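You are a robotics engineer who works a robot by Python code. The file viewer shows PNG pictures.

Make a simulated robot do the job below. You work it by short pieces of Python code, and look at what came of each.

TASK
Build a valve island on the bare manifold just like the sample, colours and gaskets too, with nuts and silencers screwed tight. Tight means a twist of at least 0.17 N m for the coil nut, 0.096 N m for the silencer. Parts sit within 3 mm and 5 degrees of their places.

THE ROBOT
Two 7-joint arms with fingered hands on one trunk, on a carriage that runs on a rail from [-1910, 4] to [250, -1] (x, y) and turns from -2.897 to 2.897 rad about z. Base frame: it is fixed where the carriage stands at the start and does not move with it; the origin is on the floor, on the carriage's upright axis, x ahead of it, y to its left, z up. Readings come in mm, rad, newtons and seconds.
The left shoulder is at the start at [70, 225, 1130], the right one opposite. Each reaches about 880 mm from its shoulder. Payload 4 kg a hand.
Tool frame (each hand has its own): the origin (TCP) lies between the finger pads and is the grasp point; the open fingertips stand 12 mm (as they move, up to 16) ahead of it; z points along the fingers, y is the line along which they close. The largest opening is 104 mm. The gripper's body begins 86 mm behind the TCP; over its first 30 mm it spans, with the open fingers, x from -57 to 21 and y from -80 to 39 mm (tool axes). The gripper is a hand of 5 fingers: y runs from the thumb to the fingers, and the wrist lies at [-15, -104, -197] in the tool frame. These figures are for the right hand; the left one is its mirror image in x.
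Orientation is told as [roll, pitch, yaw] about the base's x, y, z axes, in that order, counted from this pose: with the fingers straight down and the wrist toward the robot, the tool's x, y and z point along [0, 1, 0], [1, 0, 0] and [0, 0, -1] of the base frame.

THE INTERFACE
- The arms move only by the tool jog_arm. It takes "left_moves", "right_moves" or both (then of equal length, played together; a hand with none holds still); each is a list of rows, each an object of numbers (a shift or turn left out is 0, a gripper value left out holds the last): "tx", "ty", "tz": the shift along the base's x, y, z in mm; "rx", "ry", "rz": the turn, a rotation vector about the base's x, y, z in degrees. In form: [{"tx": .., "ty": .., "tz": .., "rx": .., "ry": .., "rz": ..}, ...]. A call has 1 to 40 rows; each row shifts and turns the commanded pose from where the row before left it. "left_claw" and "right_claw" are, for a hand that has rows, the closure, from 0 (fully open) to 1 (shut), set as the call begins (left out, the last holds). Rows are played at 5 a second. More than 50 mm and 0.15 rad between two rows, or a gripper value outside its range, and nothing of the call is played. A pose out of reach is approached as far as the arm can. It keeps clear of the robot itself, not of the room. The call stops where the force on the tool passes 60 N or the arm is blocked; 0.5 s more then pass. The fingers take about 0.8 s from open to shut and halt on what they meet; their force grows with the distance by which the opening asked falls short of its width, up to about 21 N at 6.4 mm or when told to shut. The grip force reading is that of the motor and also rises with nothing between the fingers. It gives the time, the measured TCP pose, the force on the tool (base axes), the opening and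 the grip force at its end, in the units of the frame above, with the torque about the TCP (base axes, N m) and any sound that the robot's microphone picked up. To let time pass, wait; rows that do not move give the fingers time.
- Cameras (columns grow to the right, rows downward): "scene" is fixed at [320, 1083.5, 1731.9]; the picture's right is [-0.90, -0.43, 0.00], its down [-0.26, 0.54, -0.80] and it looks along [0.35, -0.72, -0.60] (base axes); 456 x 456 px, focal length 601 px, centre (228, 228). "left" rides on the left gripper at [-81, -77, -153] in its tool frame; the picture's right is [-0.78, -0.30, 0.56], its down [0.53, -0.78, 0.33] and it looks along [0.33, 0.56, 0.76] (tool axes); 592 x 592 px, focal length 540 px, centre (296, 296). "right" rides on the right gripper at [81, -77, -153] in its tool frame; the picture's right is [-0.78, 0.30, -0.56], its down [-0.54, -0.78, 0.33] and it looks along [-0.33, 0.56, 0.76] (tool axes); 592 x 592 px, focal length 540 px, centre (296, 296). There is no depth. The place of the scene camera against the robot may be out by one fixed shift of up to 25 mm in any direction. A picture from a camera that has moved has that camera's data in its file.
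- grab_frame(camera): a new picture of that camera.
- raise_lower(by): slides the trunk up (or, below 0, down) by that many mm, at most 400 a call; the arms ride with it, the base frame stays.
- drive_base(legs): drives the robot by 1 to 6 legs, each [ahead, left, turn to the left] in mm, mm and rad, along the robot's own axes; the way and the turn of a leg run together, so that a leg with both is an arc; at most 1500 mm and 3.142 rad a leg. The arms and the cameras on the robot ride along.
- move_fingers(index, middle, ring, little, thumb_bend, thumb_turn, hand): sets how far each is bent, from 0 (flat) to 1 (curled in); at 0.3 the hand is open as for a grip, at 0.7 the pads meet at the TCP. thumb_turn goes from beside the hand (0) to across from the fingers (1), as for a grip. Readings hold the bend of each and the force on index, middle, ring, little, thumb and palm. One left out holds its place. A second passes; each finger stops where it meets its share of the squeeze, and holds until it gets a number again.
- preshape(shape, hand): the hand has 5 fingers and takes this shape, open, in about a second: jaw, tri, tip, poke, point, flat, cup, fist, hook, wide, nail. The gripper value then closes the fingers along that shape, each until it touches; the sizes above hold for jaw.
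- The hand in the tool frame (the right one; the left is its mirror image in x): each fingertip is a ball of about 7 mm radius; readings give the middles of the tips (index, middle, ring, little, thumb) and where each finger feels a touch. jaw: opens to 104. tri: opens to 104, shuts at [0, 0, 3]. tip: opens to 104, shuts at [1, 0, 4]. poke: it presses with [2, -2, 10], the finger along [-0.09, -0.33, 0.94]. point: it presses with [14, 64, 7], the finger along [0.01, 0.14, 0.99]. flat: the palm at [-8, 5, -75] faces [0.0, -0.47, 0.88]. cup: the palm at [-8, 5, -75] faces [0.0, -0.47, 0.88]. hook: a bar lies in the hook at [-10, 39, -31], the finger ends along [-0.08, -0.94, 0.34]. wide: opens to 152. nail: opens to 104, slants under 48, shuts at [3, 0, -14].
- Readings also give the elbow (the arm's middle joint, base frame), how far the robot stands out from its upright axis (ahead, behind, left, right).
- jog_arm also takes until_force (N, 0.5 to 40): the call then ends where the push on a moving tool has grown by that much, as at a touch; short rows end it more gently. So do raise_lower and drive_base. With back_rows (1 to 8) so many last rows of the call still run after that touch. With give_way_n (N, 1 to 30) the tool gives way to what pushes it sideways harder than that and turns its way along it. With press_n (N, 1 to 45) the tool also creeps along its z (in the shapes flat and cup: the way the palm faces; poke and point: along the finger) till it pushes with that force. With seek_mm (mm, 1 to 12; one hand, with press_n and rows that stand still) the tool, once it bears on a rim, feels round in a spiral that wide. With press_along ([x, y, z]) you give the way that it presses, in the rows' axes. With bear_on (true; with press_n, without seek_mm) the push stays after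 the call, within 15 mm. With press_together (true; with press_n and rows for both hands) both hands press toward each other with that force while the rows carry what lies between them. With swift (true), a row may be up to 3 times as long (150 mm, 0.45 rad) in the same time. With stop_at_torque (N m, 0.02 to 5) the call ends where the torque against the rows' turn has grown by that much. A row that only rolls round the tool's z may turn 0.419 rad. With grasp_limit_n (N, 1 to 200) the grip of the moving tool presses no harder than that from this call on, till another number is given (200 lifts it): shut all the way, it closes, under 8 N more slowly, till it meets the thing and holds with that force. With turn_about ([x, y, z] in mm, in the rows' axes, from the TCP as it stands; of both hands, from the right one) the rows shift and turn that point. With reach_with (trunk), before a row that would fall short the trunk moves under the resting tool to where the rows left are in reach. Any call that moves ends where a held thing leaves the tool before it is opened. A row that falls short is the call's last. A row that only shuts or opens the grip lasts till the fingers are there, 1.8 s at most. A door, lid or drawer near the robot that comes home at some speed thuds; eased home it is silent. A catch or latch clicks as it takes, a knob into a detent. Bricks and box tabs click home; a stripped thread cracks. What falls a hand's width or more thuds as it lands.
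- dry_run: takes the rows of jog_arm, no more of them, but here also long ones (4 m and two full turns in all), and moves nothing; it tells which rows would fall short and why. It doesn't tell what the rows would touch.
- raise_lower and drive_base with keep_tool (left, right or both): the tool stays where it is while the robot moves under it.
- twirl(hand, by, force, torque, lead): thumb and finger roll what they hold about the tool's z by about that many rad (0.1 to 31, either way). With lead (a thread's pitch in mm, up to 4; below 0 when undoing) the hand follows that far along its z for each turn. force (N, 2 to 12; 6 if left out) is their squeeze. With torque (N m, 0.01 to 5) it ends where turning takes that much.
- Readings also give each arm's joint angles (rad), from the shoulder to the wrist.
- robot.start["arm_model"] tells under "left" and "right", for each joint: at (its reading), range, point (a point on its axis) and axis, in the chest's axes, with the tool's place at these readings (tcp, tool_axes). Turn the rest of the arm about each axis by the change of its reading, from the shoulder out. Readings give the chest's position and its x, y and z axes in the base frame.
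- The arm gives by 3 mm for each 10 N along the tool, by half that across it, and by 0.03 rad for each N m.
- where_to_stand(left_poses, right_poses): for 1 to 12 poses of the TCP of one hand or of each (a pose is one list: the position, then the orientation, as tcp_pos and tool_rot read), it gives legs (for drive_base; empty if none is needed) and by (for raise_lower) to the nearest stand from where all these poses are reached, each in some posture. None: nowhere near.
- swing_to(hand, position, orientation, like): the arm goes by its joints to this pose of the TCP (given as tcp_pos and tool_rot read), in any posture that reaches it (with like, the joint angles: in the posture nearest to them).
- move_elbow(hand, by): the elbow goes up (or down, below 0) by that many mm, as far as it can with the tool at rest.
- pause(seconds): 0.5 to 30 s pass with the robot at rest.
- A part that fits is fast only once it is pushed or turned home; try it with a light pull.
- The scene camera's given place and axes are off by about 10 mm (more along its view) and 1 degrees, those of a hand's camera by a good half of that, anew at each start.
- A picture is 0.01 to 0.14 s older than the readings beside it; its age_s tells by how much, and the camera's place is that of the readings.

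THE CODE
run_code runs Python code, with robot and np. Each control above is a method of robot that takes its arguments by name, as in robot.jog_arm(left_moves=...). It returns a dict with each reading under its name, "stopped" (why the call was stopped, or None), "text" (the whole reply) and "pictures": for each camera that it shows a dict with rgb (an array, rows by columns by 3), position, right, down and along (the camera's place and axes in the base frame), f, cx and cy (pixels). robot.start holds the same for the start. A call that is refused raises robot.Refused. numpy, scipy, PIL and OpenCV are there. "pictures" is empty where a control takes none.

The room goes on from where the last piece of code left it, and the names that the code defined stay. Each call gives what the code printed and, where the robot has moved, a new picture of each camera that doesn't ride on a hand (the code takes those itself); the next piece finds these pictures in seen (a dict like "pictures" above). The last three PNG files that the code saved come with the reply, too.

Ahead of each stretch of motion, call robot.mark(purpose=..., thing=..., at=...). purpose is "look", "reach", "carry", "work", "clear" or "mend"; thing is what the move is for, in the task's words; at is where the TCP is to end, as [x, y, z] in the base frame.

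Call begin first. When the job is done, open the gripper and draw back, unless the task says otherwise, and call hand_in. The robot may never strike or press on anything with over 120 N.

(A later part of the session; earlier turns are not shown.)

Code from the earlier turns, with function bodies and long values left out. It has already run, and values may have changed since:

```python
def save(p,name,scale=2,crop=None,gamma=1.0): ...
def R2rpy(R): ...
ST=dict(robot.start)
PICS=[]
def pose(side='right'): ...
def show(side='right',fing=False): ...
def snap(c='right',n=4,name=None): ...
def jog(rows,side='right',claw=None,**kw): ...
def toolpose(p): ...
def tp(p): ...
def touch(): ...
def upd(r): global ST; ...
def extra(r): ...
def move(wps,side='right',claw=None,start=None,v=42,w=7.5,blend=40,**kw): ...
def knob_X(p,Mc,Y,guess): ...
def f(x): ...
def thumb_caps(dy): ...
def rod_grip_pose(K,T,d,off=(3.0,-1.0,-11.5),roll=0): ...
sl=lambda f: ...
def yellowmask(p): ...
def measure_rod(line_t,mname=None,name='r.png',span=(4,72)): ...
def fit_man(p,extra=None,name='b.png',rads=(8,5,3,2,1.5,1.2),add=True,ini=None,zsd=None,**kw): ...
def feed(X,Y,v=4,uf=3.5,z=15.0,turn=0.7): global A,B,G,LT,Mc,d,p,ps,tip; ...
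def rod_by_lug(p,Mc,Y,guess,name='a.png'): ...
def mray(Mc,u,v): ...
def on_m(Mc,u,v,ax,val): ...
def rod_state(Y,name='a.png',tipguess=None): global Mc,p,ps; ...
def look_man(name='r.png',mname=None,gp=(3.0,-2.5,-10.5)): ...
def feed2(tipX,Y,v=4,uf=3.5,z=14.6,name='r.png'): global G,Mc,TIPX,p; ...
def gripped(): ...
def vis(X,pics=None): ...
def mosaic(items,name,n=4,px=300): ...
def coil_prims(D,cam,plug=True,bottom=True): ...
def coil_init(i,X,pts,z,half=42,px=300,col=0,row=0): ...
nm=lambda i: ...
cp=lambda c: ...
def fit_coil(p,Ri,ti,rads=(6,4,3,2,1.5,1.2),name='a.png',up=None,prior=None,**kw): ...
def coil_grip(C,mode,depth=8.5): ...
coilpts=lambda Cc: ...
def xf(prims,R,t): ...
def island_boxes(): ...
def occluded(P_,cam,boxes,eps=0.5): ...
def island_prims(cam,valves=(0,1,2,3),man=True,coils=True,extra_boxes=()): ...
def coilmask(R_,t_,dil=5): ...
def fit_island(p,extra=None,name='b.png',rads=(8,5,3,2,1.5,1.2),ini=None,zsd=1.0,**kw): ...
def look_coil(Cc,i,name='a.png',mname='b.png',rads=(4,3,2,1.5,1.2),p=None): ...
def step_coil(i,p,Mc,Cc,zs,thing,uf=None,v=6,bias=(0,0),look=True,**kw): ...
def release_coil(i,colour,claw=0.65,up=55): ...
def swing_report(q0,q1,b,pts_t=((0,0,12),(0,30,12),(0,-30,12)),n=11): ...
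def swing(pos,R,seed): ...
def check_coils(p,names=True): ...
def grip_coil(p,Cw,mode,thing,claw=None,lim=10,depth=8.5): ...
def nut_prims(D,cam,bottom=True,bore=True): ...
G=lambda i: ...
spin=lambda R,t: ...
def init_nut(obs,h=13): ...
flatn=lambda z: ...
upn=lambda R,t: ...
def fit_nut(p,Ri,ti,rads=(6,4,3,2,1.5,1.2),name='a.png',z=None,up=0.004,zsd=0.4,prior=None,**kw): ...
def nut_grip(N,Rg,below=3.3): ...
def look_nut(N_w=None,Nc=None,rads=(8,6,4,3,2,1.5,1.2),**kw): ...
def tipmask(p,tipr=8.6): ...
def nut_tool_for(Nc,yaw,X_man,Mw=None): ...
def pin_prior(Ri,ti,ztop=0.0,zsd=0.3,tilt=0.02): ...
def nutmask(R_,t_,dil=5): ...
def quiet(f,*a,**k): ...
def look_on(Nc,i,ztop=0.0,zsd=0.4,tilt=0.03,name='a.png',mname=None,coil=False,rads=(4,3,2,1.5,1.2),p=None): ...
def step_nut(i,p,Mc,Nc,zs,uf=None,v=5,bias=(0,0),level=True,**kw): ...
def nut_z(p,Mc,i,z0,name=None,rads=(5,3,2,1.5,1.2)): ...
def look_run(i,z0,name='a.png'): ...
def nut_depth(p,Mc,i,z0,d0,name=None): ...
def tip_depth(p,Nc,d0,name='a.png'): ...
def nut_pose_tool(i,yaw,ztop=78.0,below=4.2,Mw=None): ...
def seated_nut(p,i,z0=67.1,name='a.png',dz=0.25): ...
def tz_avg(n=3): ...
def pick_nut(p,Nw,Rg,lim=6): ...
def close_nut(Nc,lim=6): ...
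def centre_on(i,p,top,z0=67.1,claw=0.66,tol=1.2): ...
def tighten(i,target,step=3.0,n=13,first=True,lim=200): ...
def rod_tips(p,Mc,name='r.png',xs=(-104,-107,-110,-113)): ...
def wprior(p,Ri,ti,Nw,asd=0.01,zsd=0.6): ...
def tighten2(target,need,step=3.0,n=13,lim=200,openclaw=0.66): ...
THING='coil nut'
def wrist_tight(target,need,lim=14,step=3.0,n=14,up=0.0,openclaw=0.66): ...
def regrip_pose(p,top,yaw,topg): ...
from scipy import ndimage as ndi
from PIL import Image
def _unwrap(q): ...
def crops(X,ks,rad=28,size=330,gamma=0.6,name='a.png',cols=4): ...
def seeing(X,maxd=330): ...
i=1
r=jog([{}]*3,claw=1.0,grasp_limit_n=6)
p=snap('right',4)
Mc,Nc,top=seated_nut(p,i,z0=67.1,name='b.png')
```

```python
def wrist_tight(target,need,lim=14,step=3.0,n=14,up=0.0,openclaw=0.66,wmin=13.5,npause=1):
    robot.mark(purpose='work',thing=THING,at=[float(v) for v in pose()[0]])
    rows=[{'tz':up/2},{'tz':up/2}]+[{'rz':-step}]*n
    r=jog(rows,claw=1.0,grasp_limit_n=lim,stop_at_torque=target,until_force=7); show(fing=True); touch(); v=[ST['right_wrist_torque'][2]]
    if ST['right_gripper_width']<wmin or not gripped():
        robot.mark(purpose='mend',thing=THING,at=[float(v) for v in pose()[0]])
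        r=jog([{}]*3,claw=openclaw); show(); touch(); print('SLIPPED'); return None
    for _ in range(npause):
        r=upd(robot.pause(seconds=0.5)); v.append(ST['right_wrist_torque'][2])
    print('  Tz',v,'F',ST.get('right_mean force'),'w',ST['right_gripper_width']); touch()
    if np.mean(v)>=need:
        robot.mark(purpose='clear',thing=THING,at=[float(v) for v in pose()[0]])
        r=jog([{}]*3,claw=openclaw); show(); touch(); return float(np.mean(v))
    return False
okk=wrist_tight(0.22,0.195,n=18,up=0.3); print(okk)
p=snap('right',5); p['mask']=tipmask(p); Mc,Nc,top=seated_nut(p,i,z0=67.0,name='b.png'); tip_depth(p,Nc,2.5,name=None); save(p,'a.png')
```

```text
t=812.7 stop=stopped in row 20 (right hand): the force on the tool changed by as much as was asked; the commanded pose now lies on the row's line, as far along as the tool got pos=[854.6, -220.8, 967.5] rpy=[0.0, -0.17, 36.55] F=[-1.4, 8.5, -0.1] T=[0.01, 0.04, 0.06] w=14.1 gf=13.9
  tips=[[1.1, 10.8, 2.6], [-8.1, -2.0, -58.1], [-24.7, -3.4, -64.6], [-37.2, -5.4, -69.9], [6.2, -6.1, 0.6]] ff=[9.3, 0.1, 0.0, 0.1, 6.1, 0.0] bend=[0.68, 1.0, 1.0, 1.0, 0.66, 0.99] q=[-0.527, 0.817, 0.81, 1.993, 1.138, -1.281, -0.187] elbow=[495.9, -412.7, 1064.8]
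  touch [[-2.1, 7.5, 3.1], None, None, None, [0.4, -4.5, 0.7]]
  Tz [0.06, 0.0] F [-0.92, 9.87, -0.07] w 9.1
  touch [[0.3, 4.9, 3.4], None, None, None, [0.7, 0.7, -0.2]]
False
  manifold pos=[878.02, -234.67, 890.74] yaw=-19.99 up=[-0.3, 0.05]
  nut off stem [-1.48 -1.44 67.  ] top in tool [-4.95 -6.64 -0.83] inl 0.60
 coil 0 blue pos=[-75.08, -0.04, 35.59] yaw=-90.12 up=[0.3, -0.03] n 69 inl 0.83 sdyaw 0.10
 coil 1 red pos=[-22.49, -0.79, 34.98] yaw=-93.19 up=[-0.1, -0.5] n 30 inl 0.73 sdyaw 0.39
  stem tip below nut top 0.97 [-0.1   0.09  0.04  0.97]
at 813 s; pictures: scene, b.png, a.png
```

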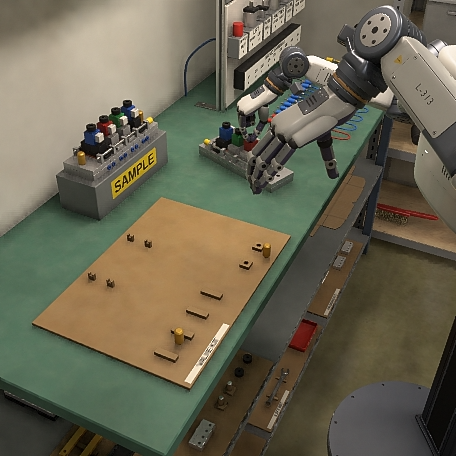

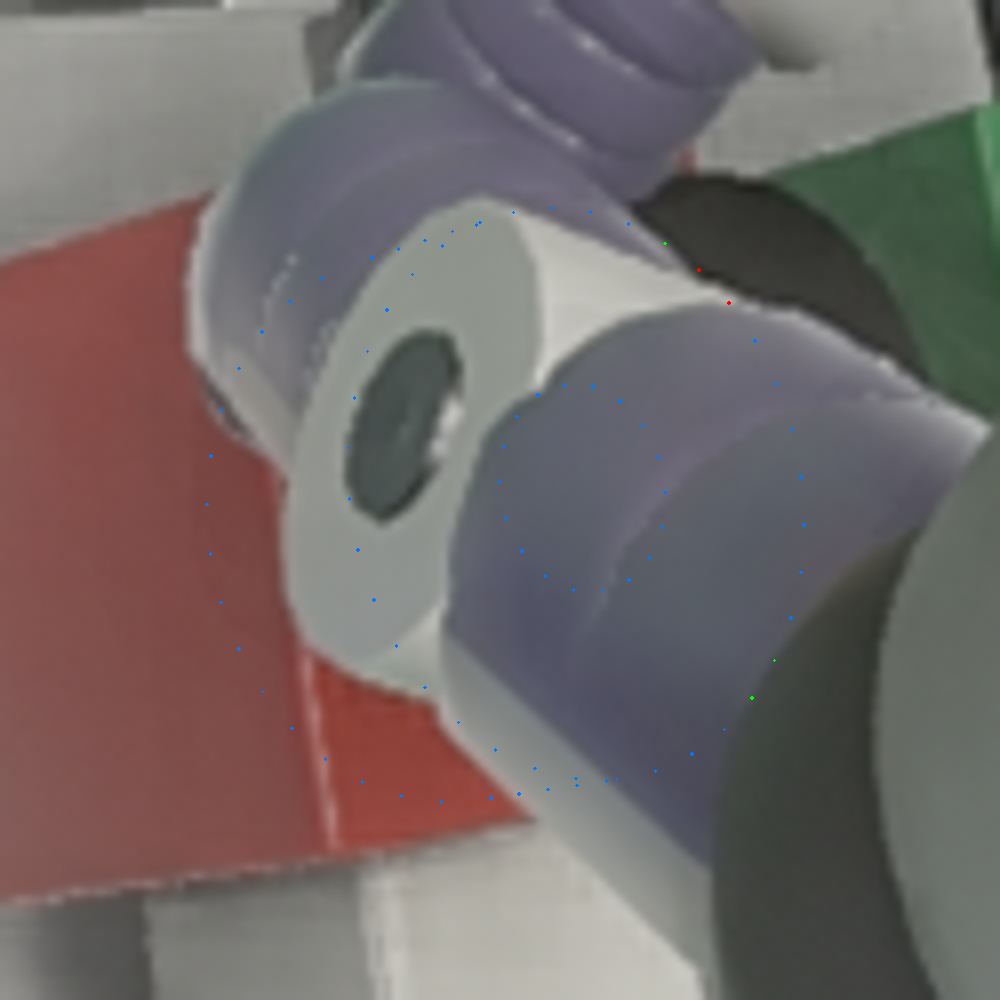

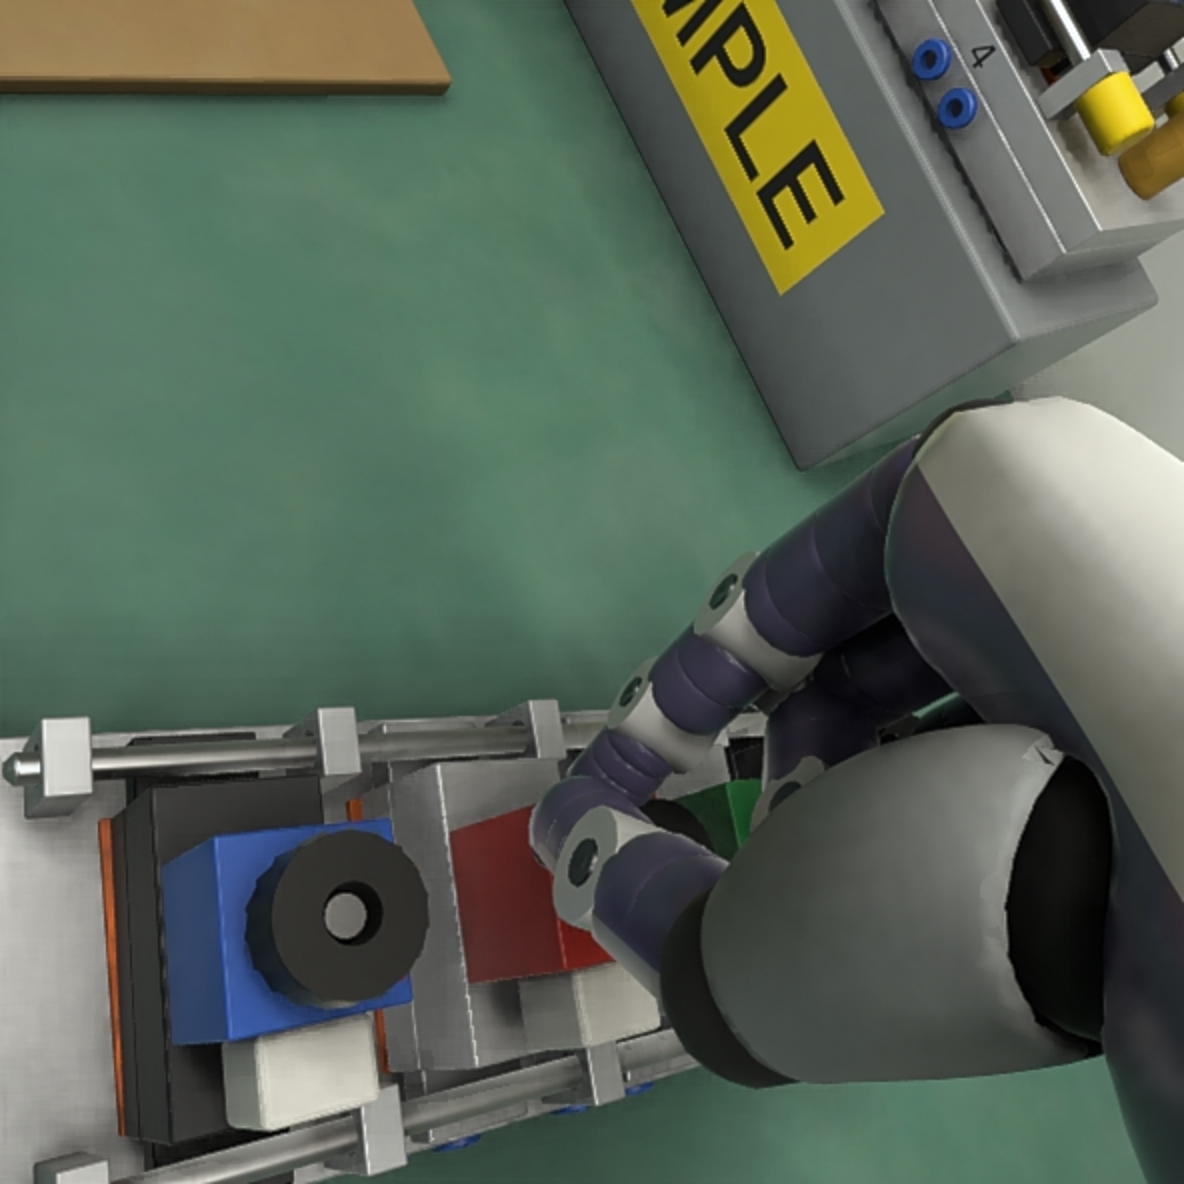

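```python
robot.mark(purpose='mend',thing='coil nut',at=[855.0,-225.0,967.0])
r=jog([{},{},{},{}],claw=0.66); show(fing=True); touch()
p=snap('right',5); p['mask']=tipmask(p); Mc,Nc,top=seated_nut(p,i,z0=67.0,name='b.png'); tip_depth(p,Nc,2.5,name=None); save(p,'a.png')
```

```text
t=815.6 stop=None pos=[852.9, -219.8, 967.7] rpy=[0.06, -0.4, 36.73] F=[0.5, -0.6, 0.1] T=[0.02, 0.0, 0.01] w=39.1 gf=0.0
  tips=[[-0.3, 24.7, 3.7], [-9.1, -4.0, -46.1], [-25.1, -7.1, -56.2], [-36.3, -8.3, -61.5], [-0.1, -25.2, 3.2]] ff=[0.0, 0.0, 0.0, 0.0, 0.0, 0.1] bend=[0.56, 0.93, 0.95, 0.96, 0.55, 1.0] q=[-0.525, 0.815, 0.808, 1.995, 1.134, -1.281, -0.187] elbow=[499.7, -414.0, 1065.6]
  touch None
  manifold pos=[878.06, -234.62, 891.58] yaw=-19.96 up=[-0.16, -0.02]
  nut off stem [ 0.52 -0.23 67.  ] top in tool [-4.9  -3.42 -1.4 ] inl 0.85
 coil 0 blue pos=[-75.19, 0.02, 35.66] yaw=-90.13 up=[0.17, 0.05] n 71 inl 0.79 sdyaw 0.11
 coil 1 red pos=[-25.62, 0.11, 34.69] yaw=-90.18 up=[-0.21, 0.12] n 43 inl 0.84 sdyaw 0.24
  stem tip below nut top 2.58 [ 0.01 -0.03  0.06  2.58]
at 816 s; pictures: scene, b.png, a.png
```

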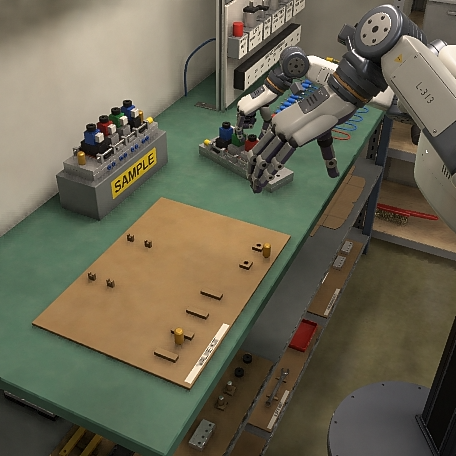

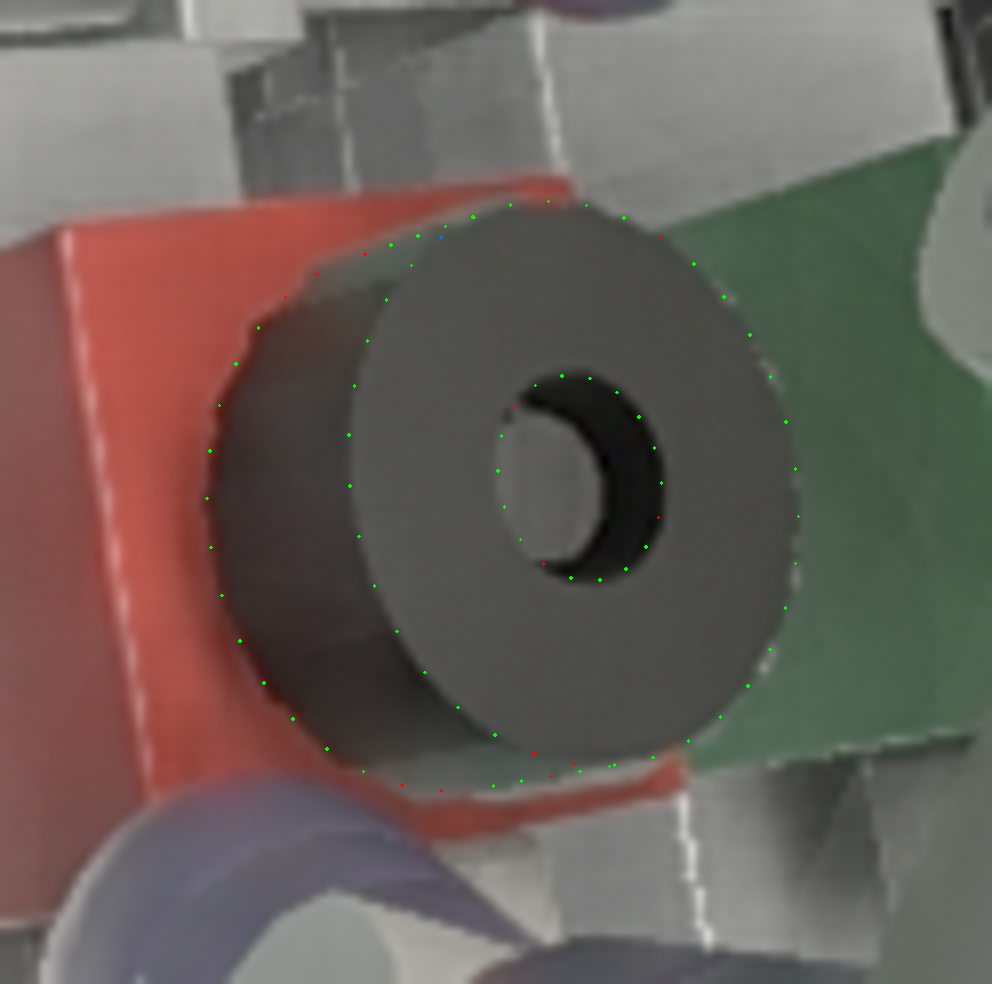

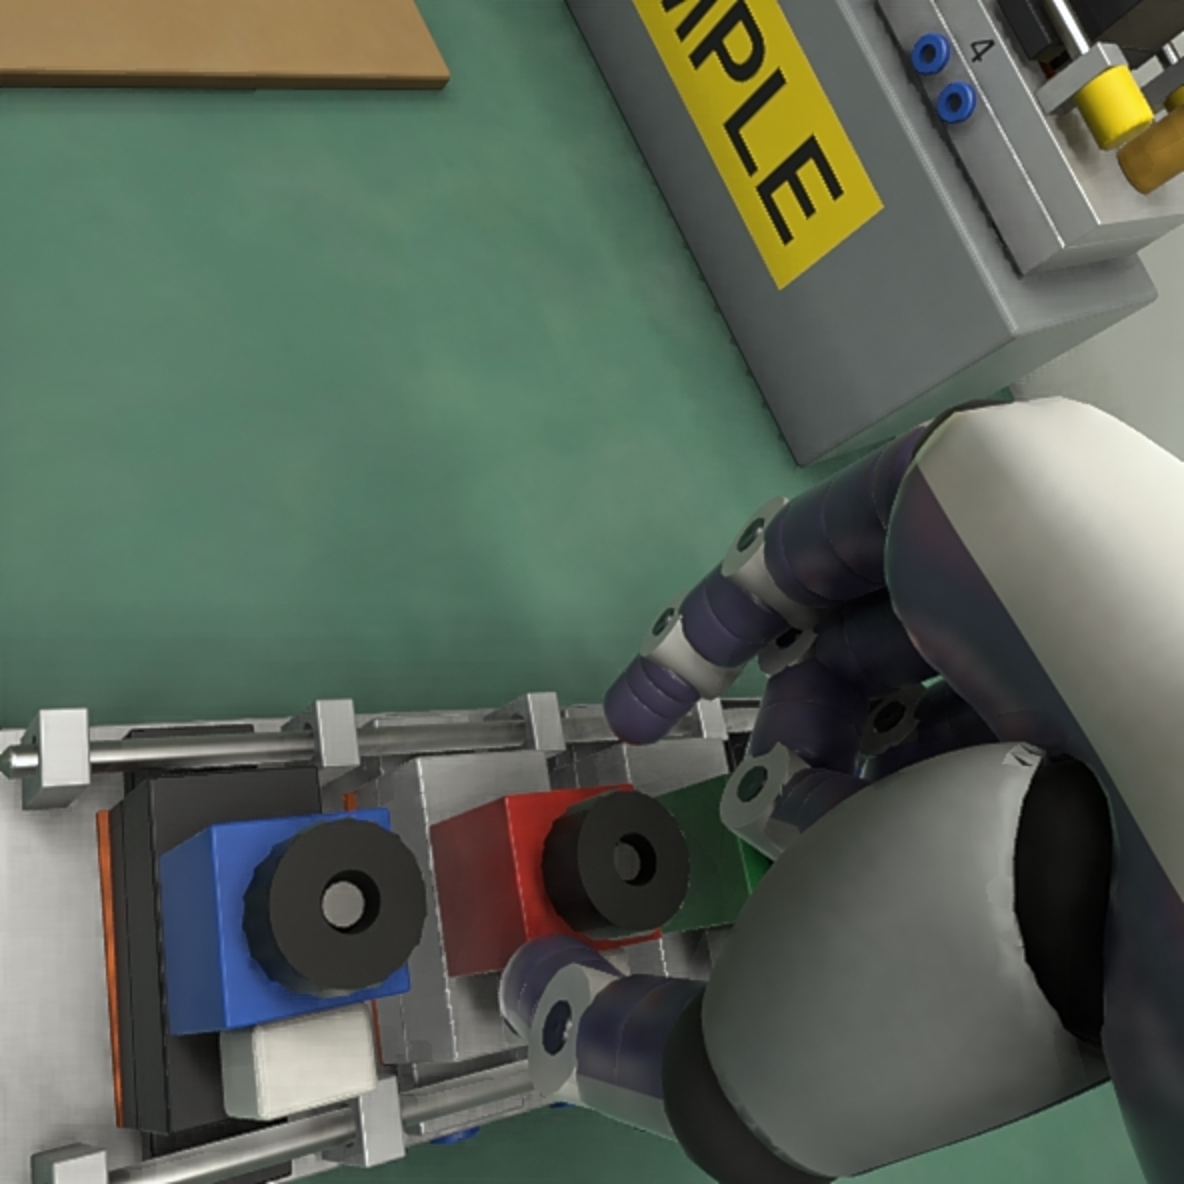

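```python
TOPG=np.array([1.2,-1.1,-2.4])
pg,Rg=regrip_pose(p,top,78,TOPG)
assert np.linalg.norm(pg-pose()[0])<9
robot.mark(purpose='mend',thing='coil nut',at=[float(v) for v in pg])
move([(pg,Rg)],start=tp(p),v=10,w=8,blend=2); touch()
p=snap('right',5); p['mask']=tipmask(p); Mc,Nc,top=seated_nut(p,i,z0=67.0,name='b.png'); tip_depth(p,Nc,2.5,name=None)
```

```text
t=817.2 stop=None pos=[855.9, -227.3, 966.5] rpy=[-0.11, 0.11, 78.09] F=[0.9, -0.4, 0.4] T=[0.04, 0.01, -0.01] w=39.0 gf=0.1
   q [-0.449, 0.988, 0.728, 1.684, 1.607, -1.454, -0.998] elbow [546.7, -417.2, 1100.1] miss [ 0.16 -1.67 -0.51]
  touch None
  manifold pos=[877.52, -235.0, 892.18] yaw=-20.14 up=[-0.09, -0.0]
  nut off stem [ 0.4  -0.01 66.99] top in tool [ 1.89  1.2  -3.13] inl 0.79
 coil 0 blue pos=[-74.69, 0.59, 34.23] yaw=-90.42 up=[0.15, -0.62] n 71 inl 0.82 sdyaw 0.12
 coil 1 red pos=[-25.35, 0.9, 33.72] yaw=-90.09 up=[0.06, -0.49] n 69 inl 0.83 sdyaw 0.11
  stem tip below nut top 2.80 [ 0.08  0.08 -0.07  2.8 ]
at 817 s; pictures: scene, b.png
```

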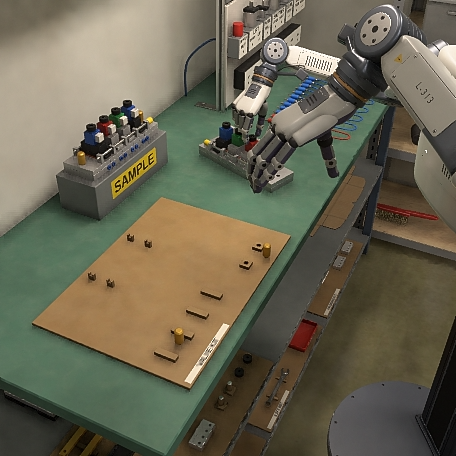

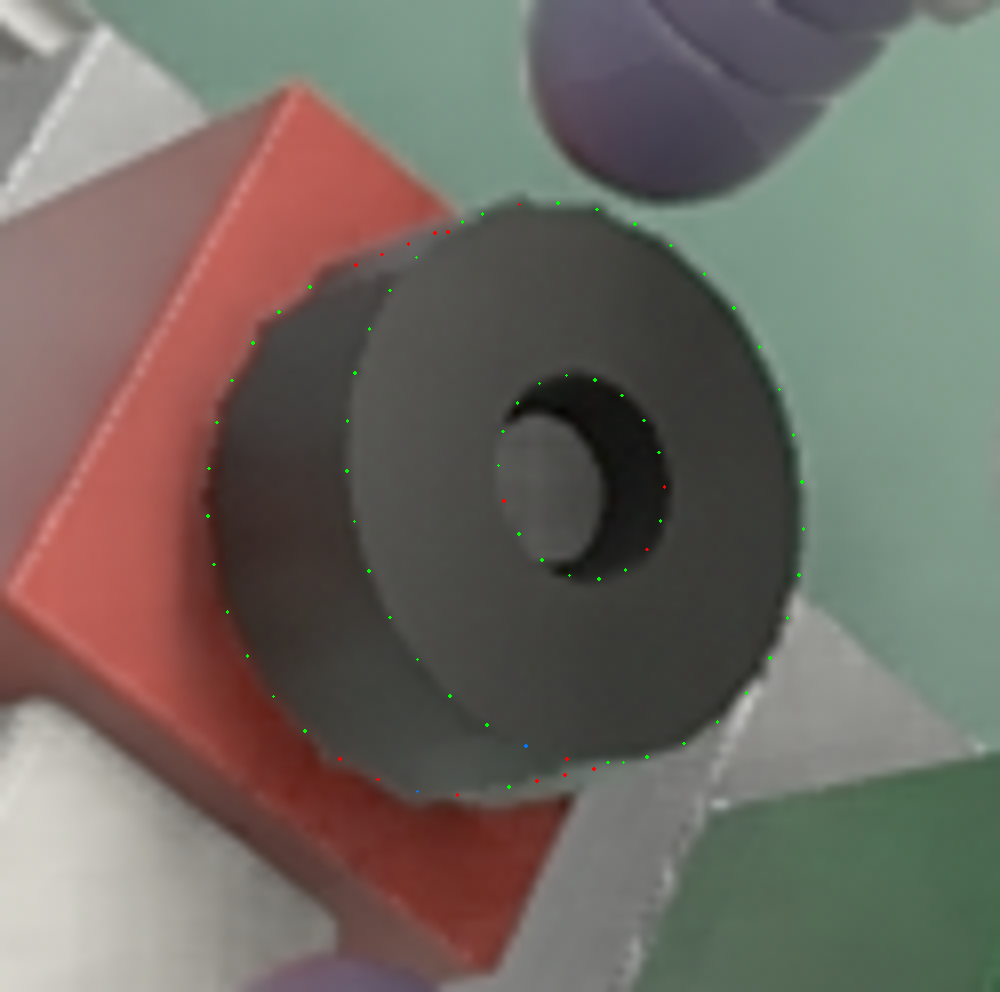

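```python
d=toolpose(p)[0]@(top-TOPG)*0.85
r=jog([dict(tx=float(d[0]),ty=float(d[1]),tz=float(d[2])),{}],claw=0.69); show()
p=snap('right',5); p['mask']=tipmask(p); Mc,Nc,top=seated_nut(p,i,z0=67.0,name=None)
if np.abs(top-TOPG).max()<1.2:
    r=jog([{}]*3,claw=1.0,grasp_limit_n=6); show(fing=True); touch()
    p=snap('right',4); p['mask']=tipmask(p); Mc,Nc,top=seated_nut(p,i,z0=67.0,name='b.png')
```

```text
t=818.1 stop=None pos=[855.4, -225.5, 966.6] rpy=[-0.06, 0.06, 77.92] F=[-0.8, 0.1, 0.6] T=[0.0, 0.01, -0.01] w=30.4 gf=0.0
  manifold pos=[878.11, -234.04, 890.75] yaw=-20.00 up=[-0.16, -0.13]
  nut off stem [ 0.45  0.09 67.  ] top in tool [ 1.07 -1.1  -1.76] inl 0.81
 coil 0 blue pos=[-75.09, 0.51, 34.55] yaw=-90.20 up=[0.97, -0.52] n 80 inl 0.78 sdyaw 0.08
 coil 1 red pos=[-25.31, 0.93, 33.6] yaw=-90.20 up=[0.11, -0.42] n 70 inl 0.79 sdyaw 0.11
t=819.9 stop=None pos=[855.6, -225.4, 966.5] rpy=[-0.06, 0.06, 77.92] F=[0.1, 0.5, -0.3] T=[0.03, -0.02, 0.0] w=16.7 gf=6.3
  tips=[[0.5, 15.7, 4.0], [-8.9, -3.2, -55.4], [-25.8, -6.8, -62.8], [-36.1, -5.8, -68.1], [0.6, -18.0, 2.4]] ff=[6.3, 0.1, 0.1, 0.0, 5.9, 0.1] bend=[0.62, 0.98, 1.0, 1.0, 0.62, 1.0] q=[-0.447, 0.99, 0.724, 1.691, 1.606, -1.45, -0.988] elbow=[549.5, -419.8, 1096.5]
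  touch [[1.1, 10.9, 4.9], None, None, None, [0.6, -12.8, 3.3]]
  manifold pos=[878.08, -234.19, 890.74] yaw=-20.01 up=[-0.13, -0.04]
  nut off stem [ 0.08 -0.16 67.  ] top in tool [ 1.56 -1.45 -1.86] inl 0.87
 coil 0 blue pos=[-75.08, 0.5, 34.36] yaw=-90.04 up=[0.86, -0.55] n 78 inl 0.82 sdyaw 0.08
 coil 1 red pos=[-25.56, 0.75, 33.54] yaw=-89.76 up=[0.04, -0.37] n 66 inl 0.83 sdyaw 0.11
at 820 s; pictures: scene, b.png
```

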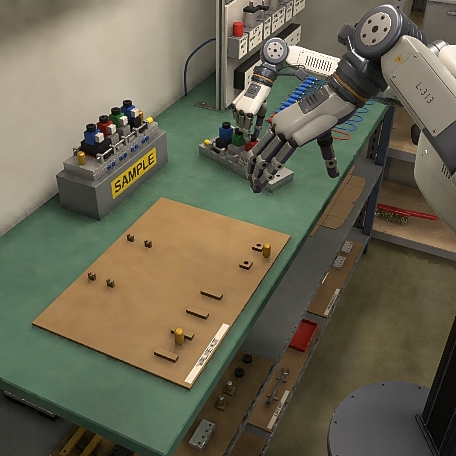

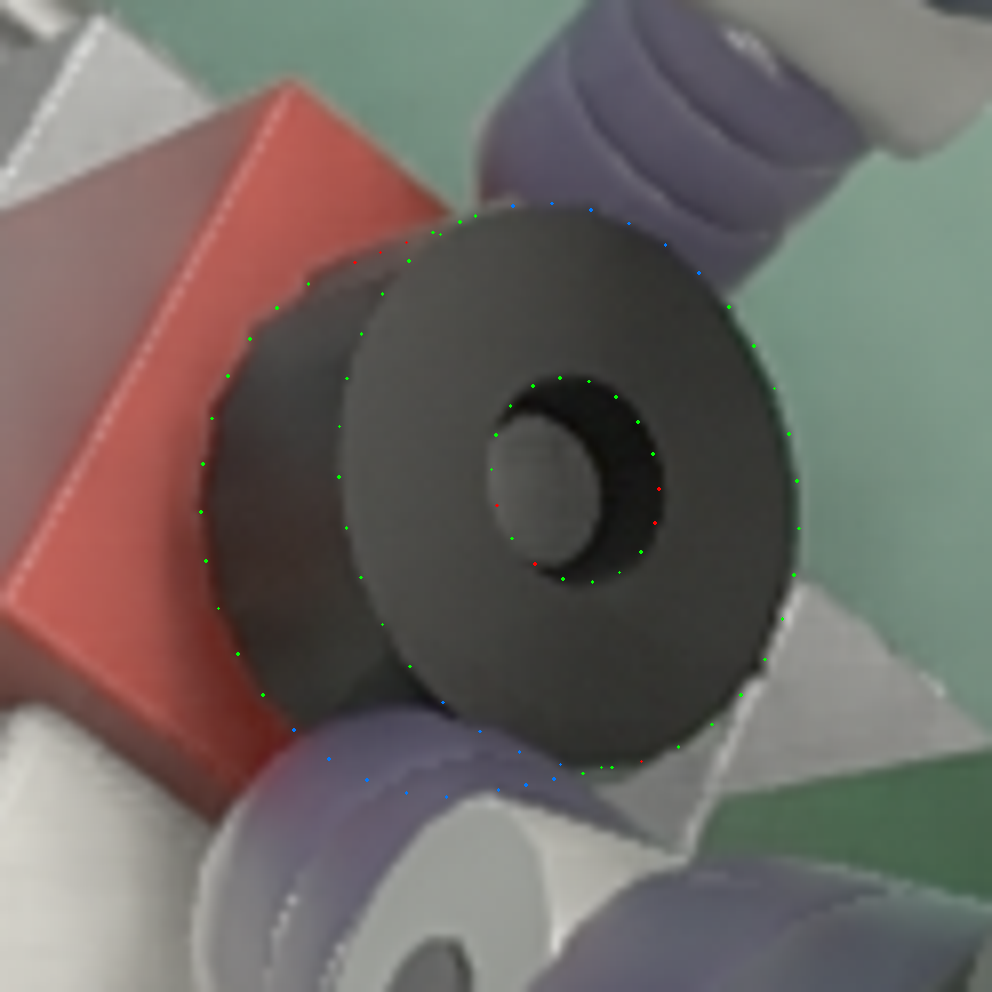

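```python
def short_twist(need,target,lim,top,first=4,more=3,maxcalls=3,step=3.5,openclaw=0.66,wmin=13.5):
    robot.mark(purpose='work',thing=THING,at=[float(v) for v in pose()[0]])
    log=[]; res=None
    for k in range(maxcalls):
        ta=[float(v) for v in pose()[1]@[top[0]*0.7,top[1],0]]
        rows=([{}] if k==0 else [])+[{'rz':-step}]*(first if k==0 else more)
        tgt=target if k==0 else max(0.03,target-log[-1])
        r=jog(rows,claw=1.0,grasp_limit_n=lim,stop_at_torque=tgt,turn_about=ta); log.append(ST['right_wrist_torque'][2]); show(fing=True); touch()
        if ST['right_gripper_width']<wmin or np.hypot(*ST['right_contact_force'][:2])>6.5: print('SLIP?'); break
        if log[-1]>=need: res=log[-1]; break
    if res is not None:
        r=jog([{}]); log.append(ST['right_wrist_torque'][2]); print('  F',ST['right_contact_force'],ST['right_gripper_width'])
    robot.mark(purpose='clear',thing=THING,at=[float(v) for v in pose()[0]])
    r=jog([{}]*3,claw=openclaw); show(); touch(); print('Tz log',log); return res,log
res,log=short_twist(0.205,0.22,18,top)
p=snap('right',5); p['mask']=tipmask(p); Mc,Nc,top=seated_nut(p,i,z0=67.0,name='b.png'); tip_depth(p,Nc,2.5,name=None)
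```

```text
t=821.3 stop=None pos=[855.9, -225.4, 966.2] rpy=[0.06, 0.0, 64.11] F=[-0.9, 0.6, 0.1] T=[0.0, 0.01, 0.14] w=15.2 gf=17.9
  tips=[[0.3, 14.8, 4.4], [-8.3, -2.9, -57.3], [-23.9, -3.8, -65.3], [-37.4, -6.0, -69.9], [-4.1, -17.5, 2.6]] ff=[18.0, 0.0, 0.1, 0.1, 18.6, 0.0] bend=[0.63, 1.0, 1.0, 1.0, 0.63, 1.0] q=[-0.487, 0.923, 0.782, 1.787, 1.48, -1.372, -0.745] elbow=[527.4, -416.3, 1084.8]
  touch [[0.5, 10.1, 4.3], None, None, None, [-2.4, -12.7, 3.3]]
t=822.3 stop=None pos=[856.7, -226.2, 966.4] rpy=[-0.06, 0.06, 53.69] F=[0.4, 1.0, -0.2] T=[0.05, -0.01, 0.05] w=15.1 gf=18.2
  tips=[[4.7, 14.2, 3.8], [-8.8, -3.0, -58.5], [-23.9, -3.8, -65.3], [-37.4, -6.0, -69.9], [-3.0, -16.6, 3.0]] ff=[18.1, 0.0, 0.1, 0.0, 17.9, 0.1] bend=[0.64, 1.0, 1.0, 1.0, 0.63, 1.0] q=[-0.525, 0.892, 0.808, 1.857, 1.375, -1.309, -0.548] elbow=[514.0, -420.6, 1080.8]
  touch [[3.2, 10.5, 5.5], None, None, None, [-2.3, -12.1, 3.4]]
t=823.4 stop=None pos=[859.0, -227.8, 968.0] rpy=[0.0, -0.23, 42.97] F=[1.0, -3.6, 1.3] T=[0.03, -0.03, 0.2] w=15.2 gf=18.3
  tips=[[4.0, 13.5, 3.8], [-8.8, -3.0, -58.5], [-23.9, -3.8, -65.3], [-37.4, -6.0, -69.9], [1.3, -17.3, 2.6]] ff=[19.0, 0.0, 0.0, 0.1, 20.0, 0.0] bend=[0.64, 1.0, 1.0, 1.0, 0.62, 1.0] q=[-0.534, 0.855, 0.819, 1.923, 1.244, -1.276, -0.335] elbow=[503.8, -418.5, 1073.4]
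  touch [[4.3, 11.1, 5.1], None, None, None, [3.5, -13.1, 3.2]]
t=824.9 stop=None pos=[858.2, -227.0, 967.5] rpy=[0.23, 0.0, 42.69] F=[-0.1, -0.3, -0.2] T=[0.01, -0.02, 0.0] w=34.4 gf=0.1
  touch None
Tz log [0.14, 0.05, 0.2]
  manifold pos=[877.5, -234.57, 890.9] yaw=-20.11 up=[-0.16, -0.07]
  nut off stem [ 0.93  0.26 67.  ] top in tool [ 3.34 -2.28 -1.92] inl 0.92
 coil 0 blue pos=[-75.18, -0.12, 35.55] yaw=-90.20 up=[0.38, 0.02] n 72 inl 0.86 sdyaw 0.10
 coil 1 red pos=[-25.44, 0.42, 35.08] yaw=-90.83 up=[-0.15, 0.2] n 55 inl 0.91 sdyaw 0.15
 coil 2 green pos=[25.38, 0.54, 34.81] yaw=-89.05 up=[-0.03, 0.09] n 25 inl 0.92 sdyaw 0.41
  stem tip below nut top 2.64 [ 0.   -0.03  0.1   2.64]
at 825 s; pictures: scene, b.png
```

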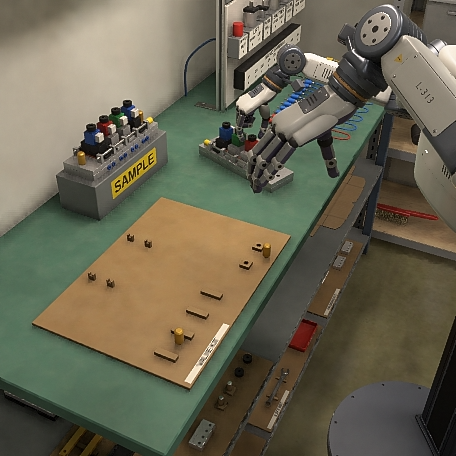

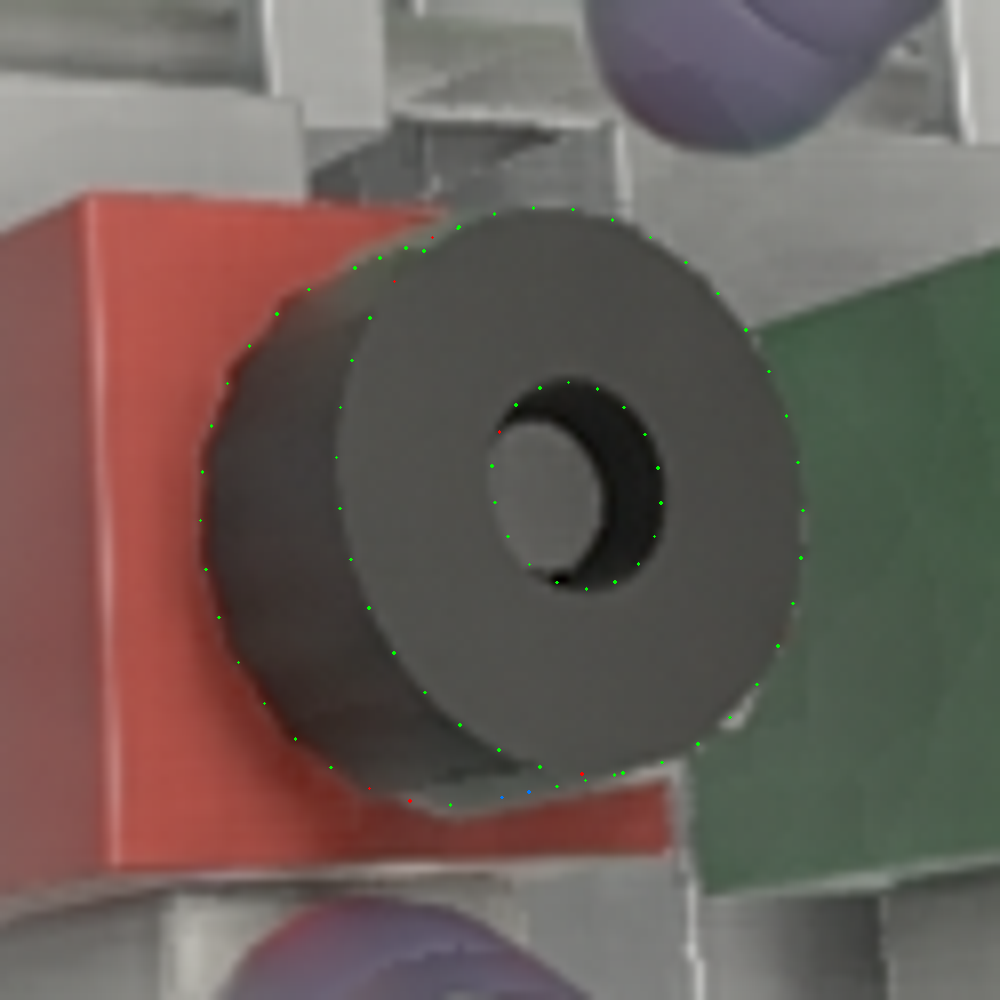

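```python
def rim_profile(q,ii):
    q=dict(q)
    if q.get('mask') is None: q['mask']=tipmask(q)
    Mc_,Nc_,top_=quiet(seated_nut,q,ii,z0=67.0,name=None)
    cam=-Nc_[0].T@Nc_[1]; a0=np.degrees(np.arctan2(cam[1],cam[0]))
    im=np.sqrt(np.clip(q['rgb'].astype(float),0,255)); rr=np.arange(10.2,12.9,0.05); out=[]
    for z,angs in [(0,np.arange(a0-72,a0+72,1.0)),(10.9,np.arange(a0+180-85,a0+180+85,1.0))]:
        an=np.radians(angs)
        X=np.stack([np.outer(rr,np.cos(an)),np.outer(rr,np.sin(an)),np.full((len(rr),len(an)),z)],-1).reshape(-1,3)@Nc_[0].T+Nc_[1]
        u=q['f']*X[:,0]/X[:,2]+q['cx']-0.5; v=q['f']*X[:,1]/X[:,2]+q['cy']-0.5
        P=np.stack([ndi.map_coordinates(im[...,c],[v,u],order=3).reshape(len(rr),-1) for c in range(3)],-1)
        a=P[:6].mean(0); b=P[-6:].mean(0); dd=b-a; con=np.linalg.norm(dd,axis=1)
        t=((P-a)*dd).sum(-1)/np.maximum(con**2,1e-6); e=rr[-1]-np.clip(t,-0.2,1.2).sum(0)*0.05
        m=ndi.map_coordinates(q['mask'].astype(float),[v,u],order=1).reshape(len(rr),-1).max(0)<0.1
        out.append((angs,e,(con>1.8)&m))
    return out
def harm(ang,e,okm,N):
    a=np.radians(ang[okm]); x=(a-a.mean()); B=np.c_[np.vander(x,5),np.cos(N*a),np.sin(N*a)]
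    w=np.ones(len(a))
    for _ in range(4):
        c=np.linalg.lstsq(B*w[:,None],e[okm]*w,rcond=None)[0]; rs=e[okm]-B@c; w=1/np.sqrt(1+(rs/0.1)**2)
    return np.hypot(c[-2],c[-1]),(np.degrees(np.arctan2(c[-1],c[-2]))/N)%(360/N)
import matplotlib; matplotlib.use('Agg')
```

```text
Traceback (most recent call last):
  File "code301", line 23, in <module>
    import matplotlib; matplotlib.use('Agg')
    ^^^^^^^^^^^^^^^^^
ModuleNotFoundError: No module named 'matplotlib'
at 825 s; pictures: none, as the robot has not moved
```

```python
import cv2
def phase_table(ks,ii,name):
    canvas=np.full((len(ks)*90,1440,3),255,np.uint8)
    for j,k in enumerate(ks):
        pr=rim_profile(PICS[k],ii); s=''
        for (ang,e,okm),col in zip(pr,[(200,0,0),(0,0,200)]):
            if okm.sum()>50: s+=' | '+' '.join('N%d %.2f@%.1f'%(N,*harm(ang,e,okm,N)) for N in (12,14,16,18))
            for a_,e_,o_ in zip(ang,e,okm):
                if o_: cv2.circle(canvas,(int((a_%360)*4),int(j*90+45-(e_-11.45)*60)),2,col,-1)
        cv2.putText(canvas,'%d yaw %.0f'%(k,np.degrees(R2rpy(PICS[k]['R'])[2])),(4,j*90+14),cv2.FONT_HERSHEY_SIMPLEX,0.5,(0,0,0),1)
        print(k,'yaw %.0f'%np.degrees(R2rpy(PICS[k]['R'])[2]),s)
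    for a_ in range(0,360,10): cv2.line(canvas,(a_*4,0),(a_*4,canvas.shape[0]),(220,220,220),1)
    Image.fromarray(canvas).save(name)
print(len(PICS))
phase_table([231,232,233,235,236,237,238,239],1,'a.png')
phase_table([214,215,217,218,219,220,221,223],2,'b.png')
```

```text
240
231 yaw 88  | N12 0.01@11.5 N14 0.01@8.5 N16 0.07@12.8 N18 0.08@16.3 | N12 0.01@6.5 N14 0.03@0.0 N16 0.01@18.0 N18 0.02@1.7
232 yaw 88  | N12 0.03@24.6 N14 0.07@16.5 N16 0.03@8.1 N18 0.10@15.6 | N12 0.04@23.5 N14 0.03@23.0 N16 0.00@9.3 N18 0.09@0.1
233 yaw 88  | N12 0.04@6.3 N14 0.05@14.2 N16 0.07@16.4 N18 0.07@16.2 | N12 0.02@21.4 N14 0.01@1.1 N16 0.02@20.8 N18 0.05@1.9
235 yaw 37  | N12 0.04@14.6 N14 0.04@15.4 N16 0.08@14.1 N18 0.08@10.0 | N12 0.19@20.6 N14 0.16@24.4 N16 0.22@10.9 N18 0.15@2.2
236 yaw 78  | N12 0.03@20.1 N14 0.05@13.2 N16 0.02@2.9 N18 0.08@10.4 | N12 0.01@21.8 N14 0.06@22.5 N16 0.02@19.1 N18 0.04@14.5
237 yaw 78  | N12 0.07@20.6 N14 0.05@16.0 N16 0.05@4.6 N18 0.12@9.6 | N12 0.02@26.8 N14 0.04@18.8 N16 0.02@14.4 N18 0.05@15.8
238 yaw 78  | N12 0.04@17.0 N14 0.01@24.1 N16 0.07@8.0 N18 0.09@10.3 | N12 0.03@26.6 N14 0.06@24.8 N16 0.04@19.0 N18 0.08@15.0
239 yaw 43  | N12 0.04@15.0 N14 0.05@18.4 N16 0.07@4.6 N18 0.09@5.4 | N12 0.04@15.0 N14 0.09@24.5 N16 0.11@6.4 N18 0.09@11.5
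214 yaw 70  | N12 0.05@26.8 N14 0.04@1.1 N16 0.05@16.7 N18 0.08@16.8 | N12 0.09@18.4 N14 0.05@3.2 N16 0.03@6.8 N18 0.09@1.9
215 yaw 70  | N12 0.06@27.9 N14 0.04@25.7 N16 0.03@13.7 N18 0.08@15.7 | N12 0.07@14.8 N14 0.02@1.5 N16 0.03@8.8 N18 0.11@1.9
217 yaw 66  | N12 0.04@1.7 N14 0.06@11.3 N16 0.03@7.8 N18 0.08@8.3 | N12 0.04@11.5 N14 0.04@25.3 N16 0.03@20.7 N18 0.06@14.2
218 yaw 66  | N12 0.06@18.0 N14 0.06@18.8 N16 0.08@6.6 N18 0.12@8.9 | N12 0.07@11.3 N14 0.04@6.4 N16 0.05@3.9 N18 0.04@18.1
219 yaw 66  | N12 0.09@20.6 N14 0.03@24.3 N16 0.07@6.4 N18 0.10@7.3 | N12 0.17@0.1 N14 0.06@21.4 N16 0.10@16.4 N18 0.01@7.1
220 yaw 24  | N12 0.06@21.8 N14 0.05@25.6 N16 0.09@14.9 N18 0.09@10.8 | N12 0.03@2.8 N14 0.05@5.0 N16 0.04@14.1 N18 0.06@13.8
221 yaw 60  | N12 0.07@1.8 N14 0.05@13.5 N16 0.05@11.2 N18 0.13@10.0 | N12 0.13@18.7 N14 0.12@14.5 N16 0.14@8.6 N18 0.09@5.0
223 yaw 24  | N12 0.08@2.8 N14 0.13@5.1 N16 0.09@15.7 N18 0.14@11.6 | N12 0.04@16.8 N14 0.04@20.9 N16 0.03@4.9 N18 0.06@11.9
at 825 s; pictures: a.png, b.png
```

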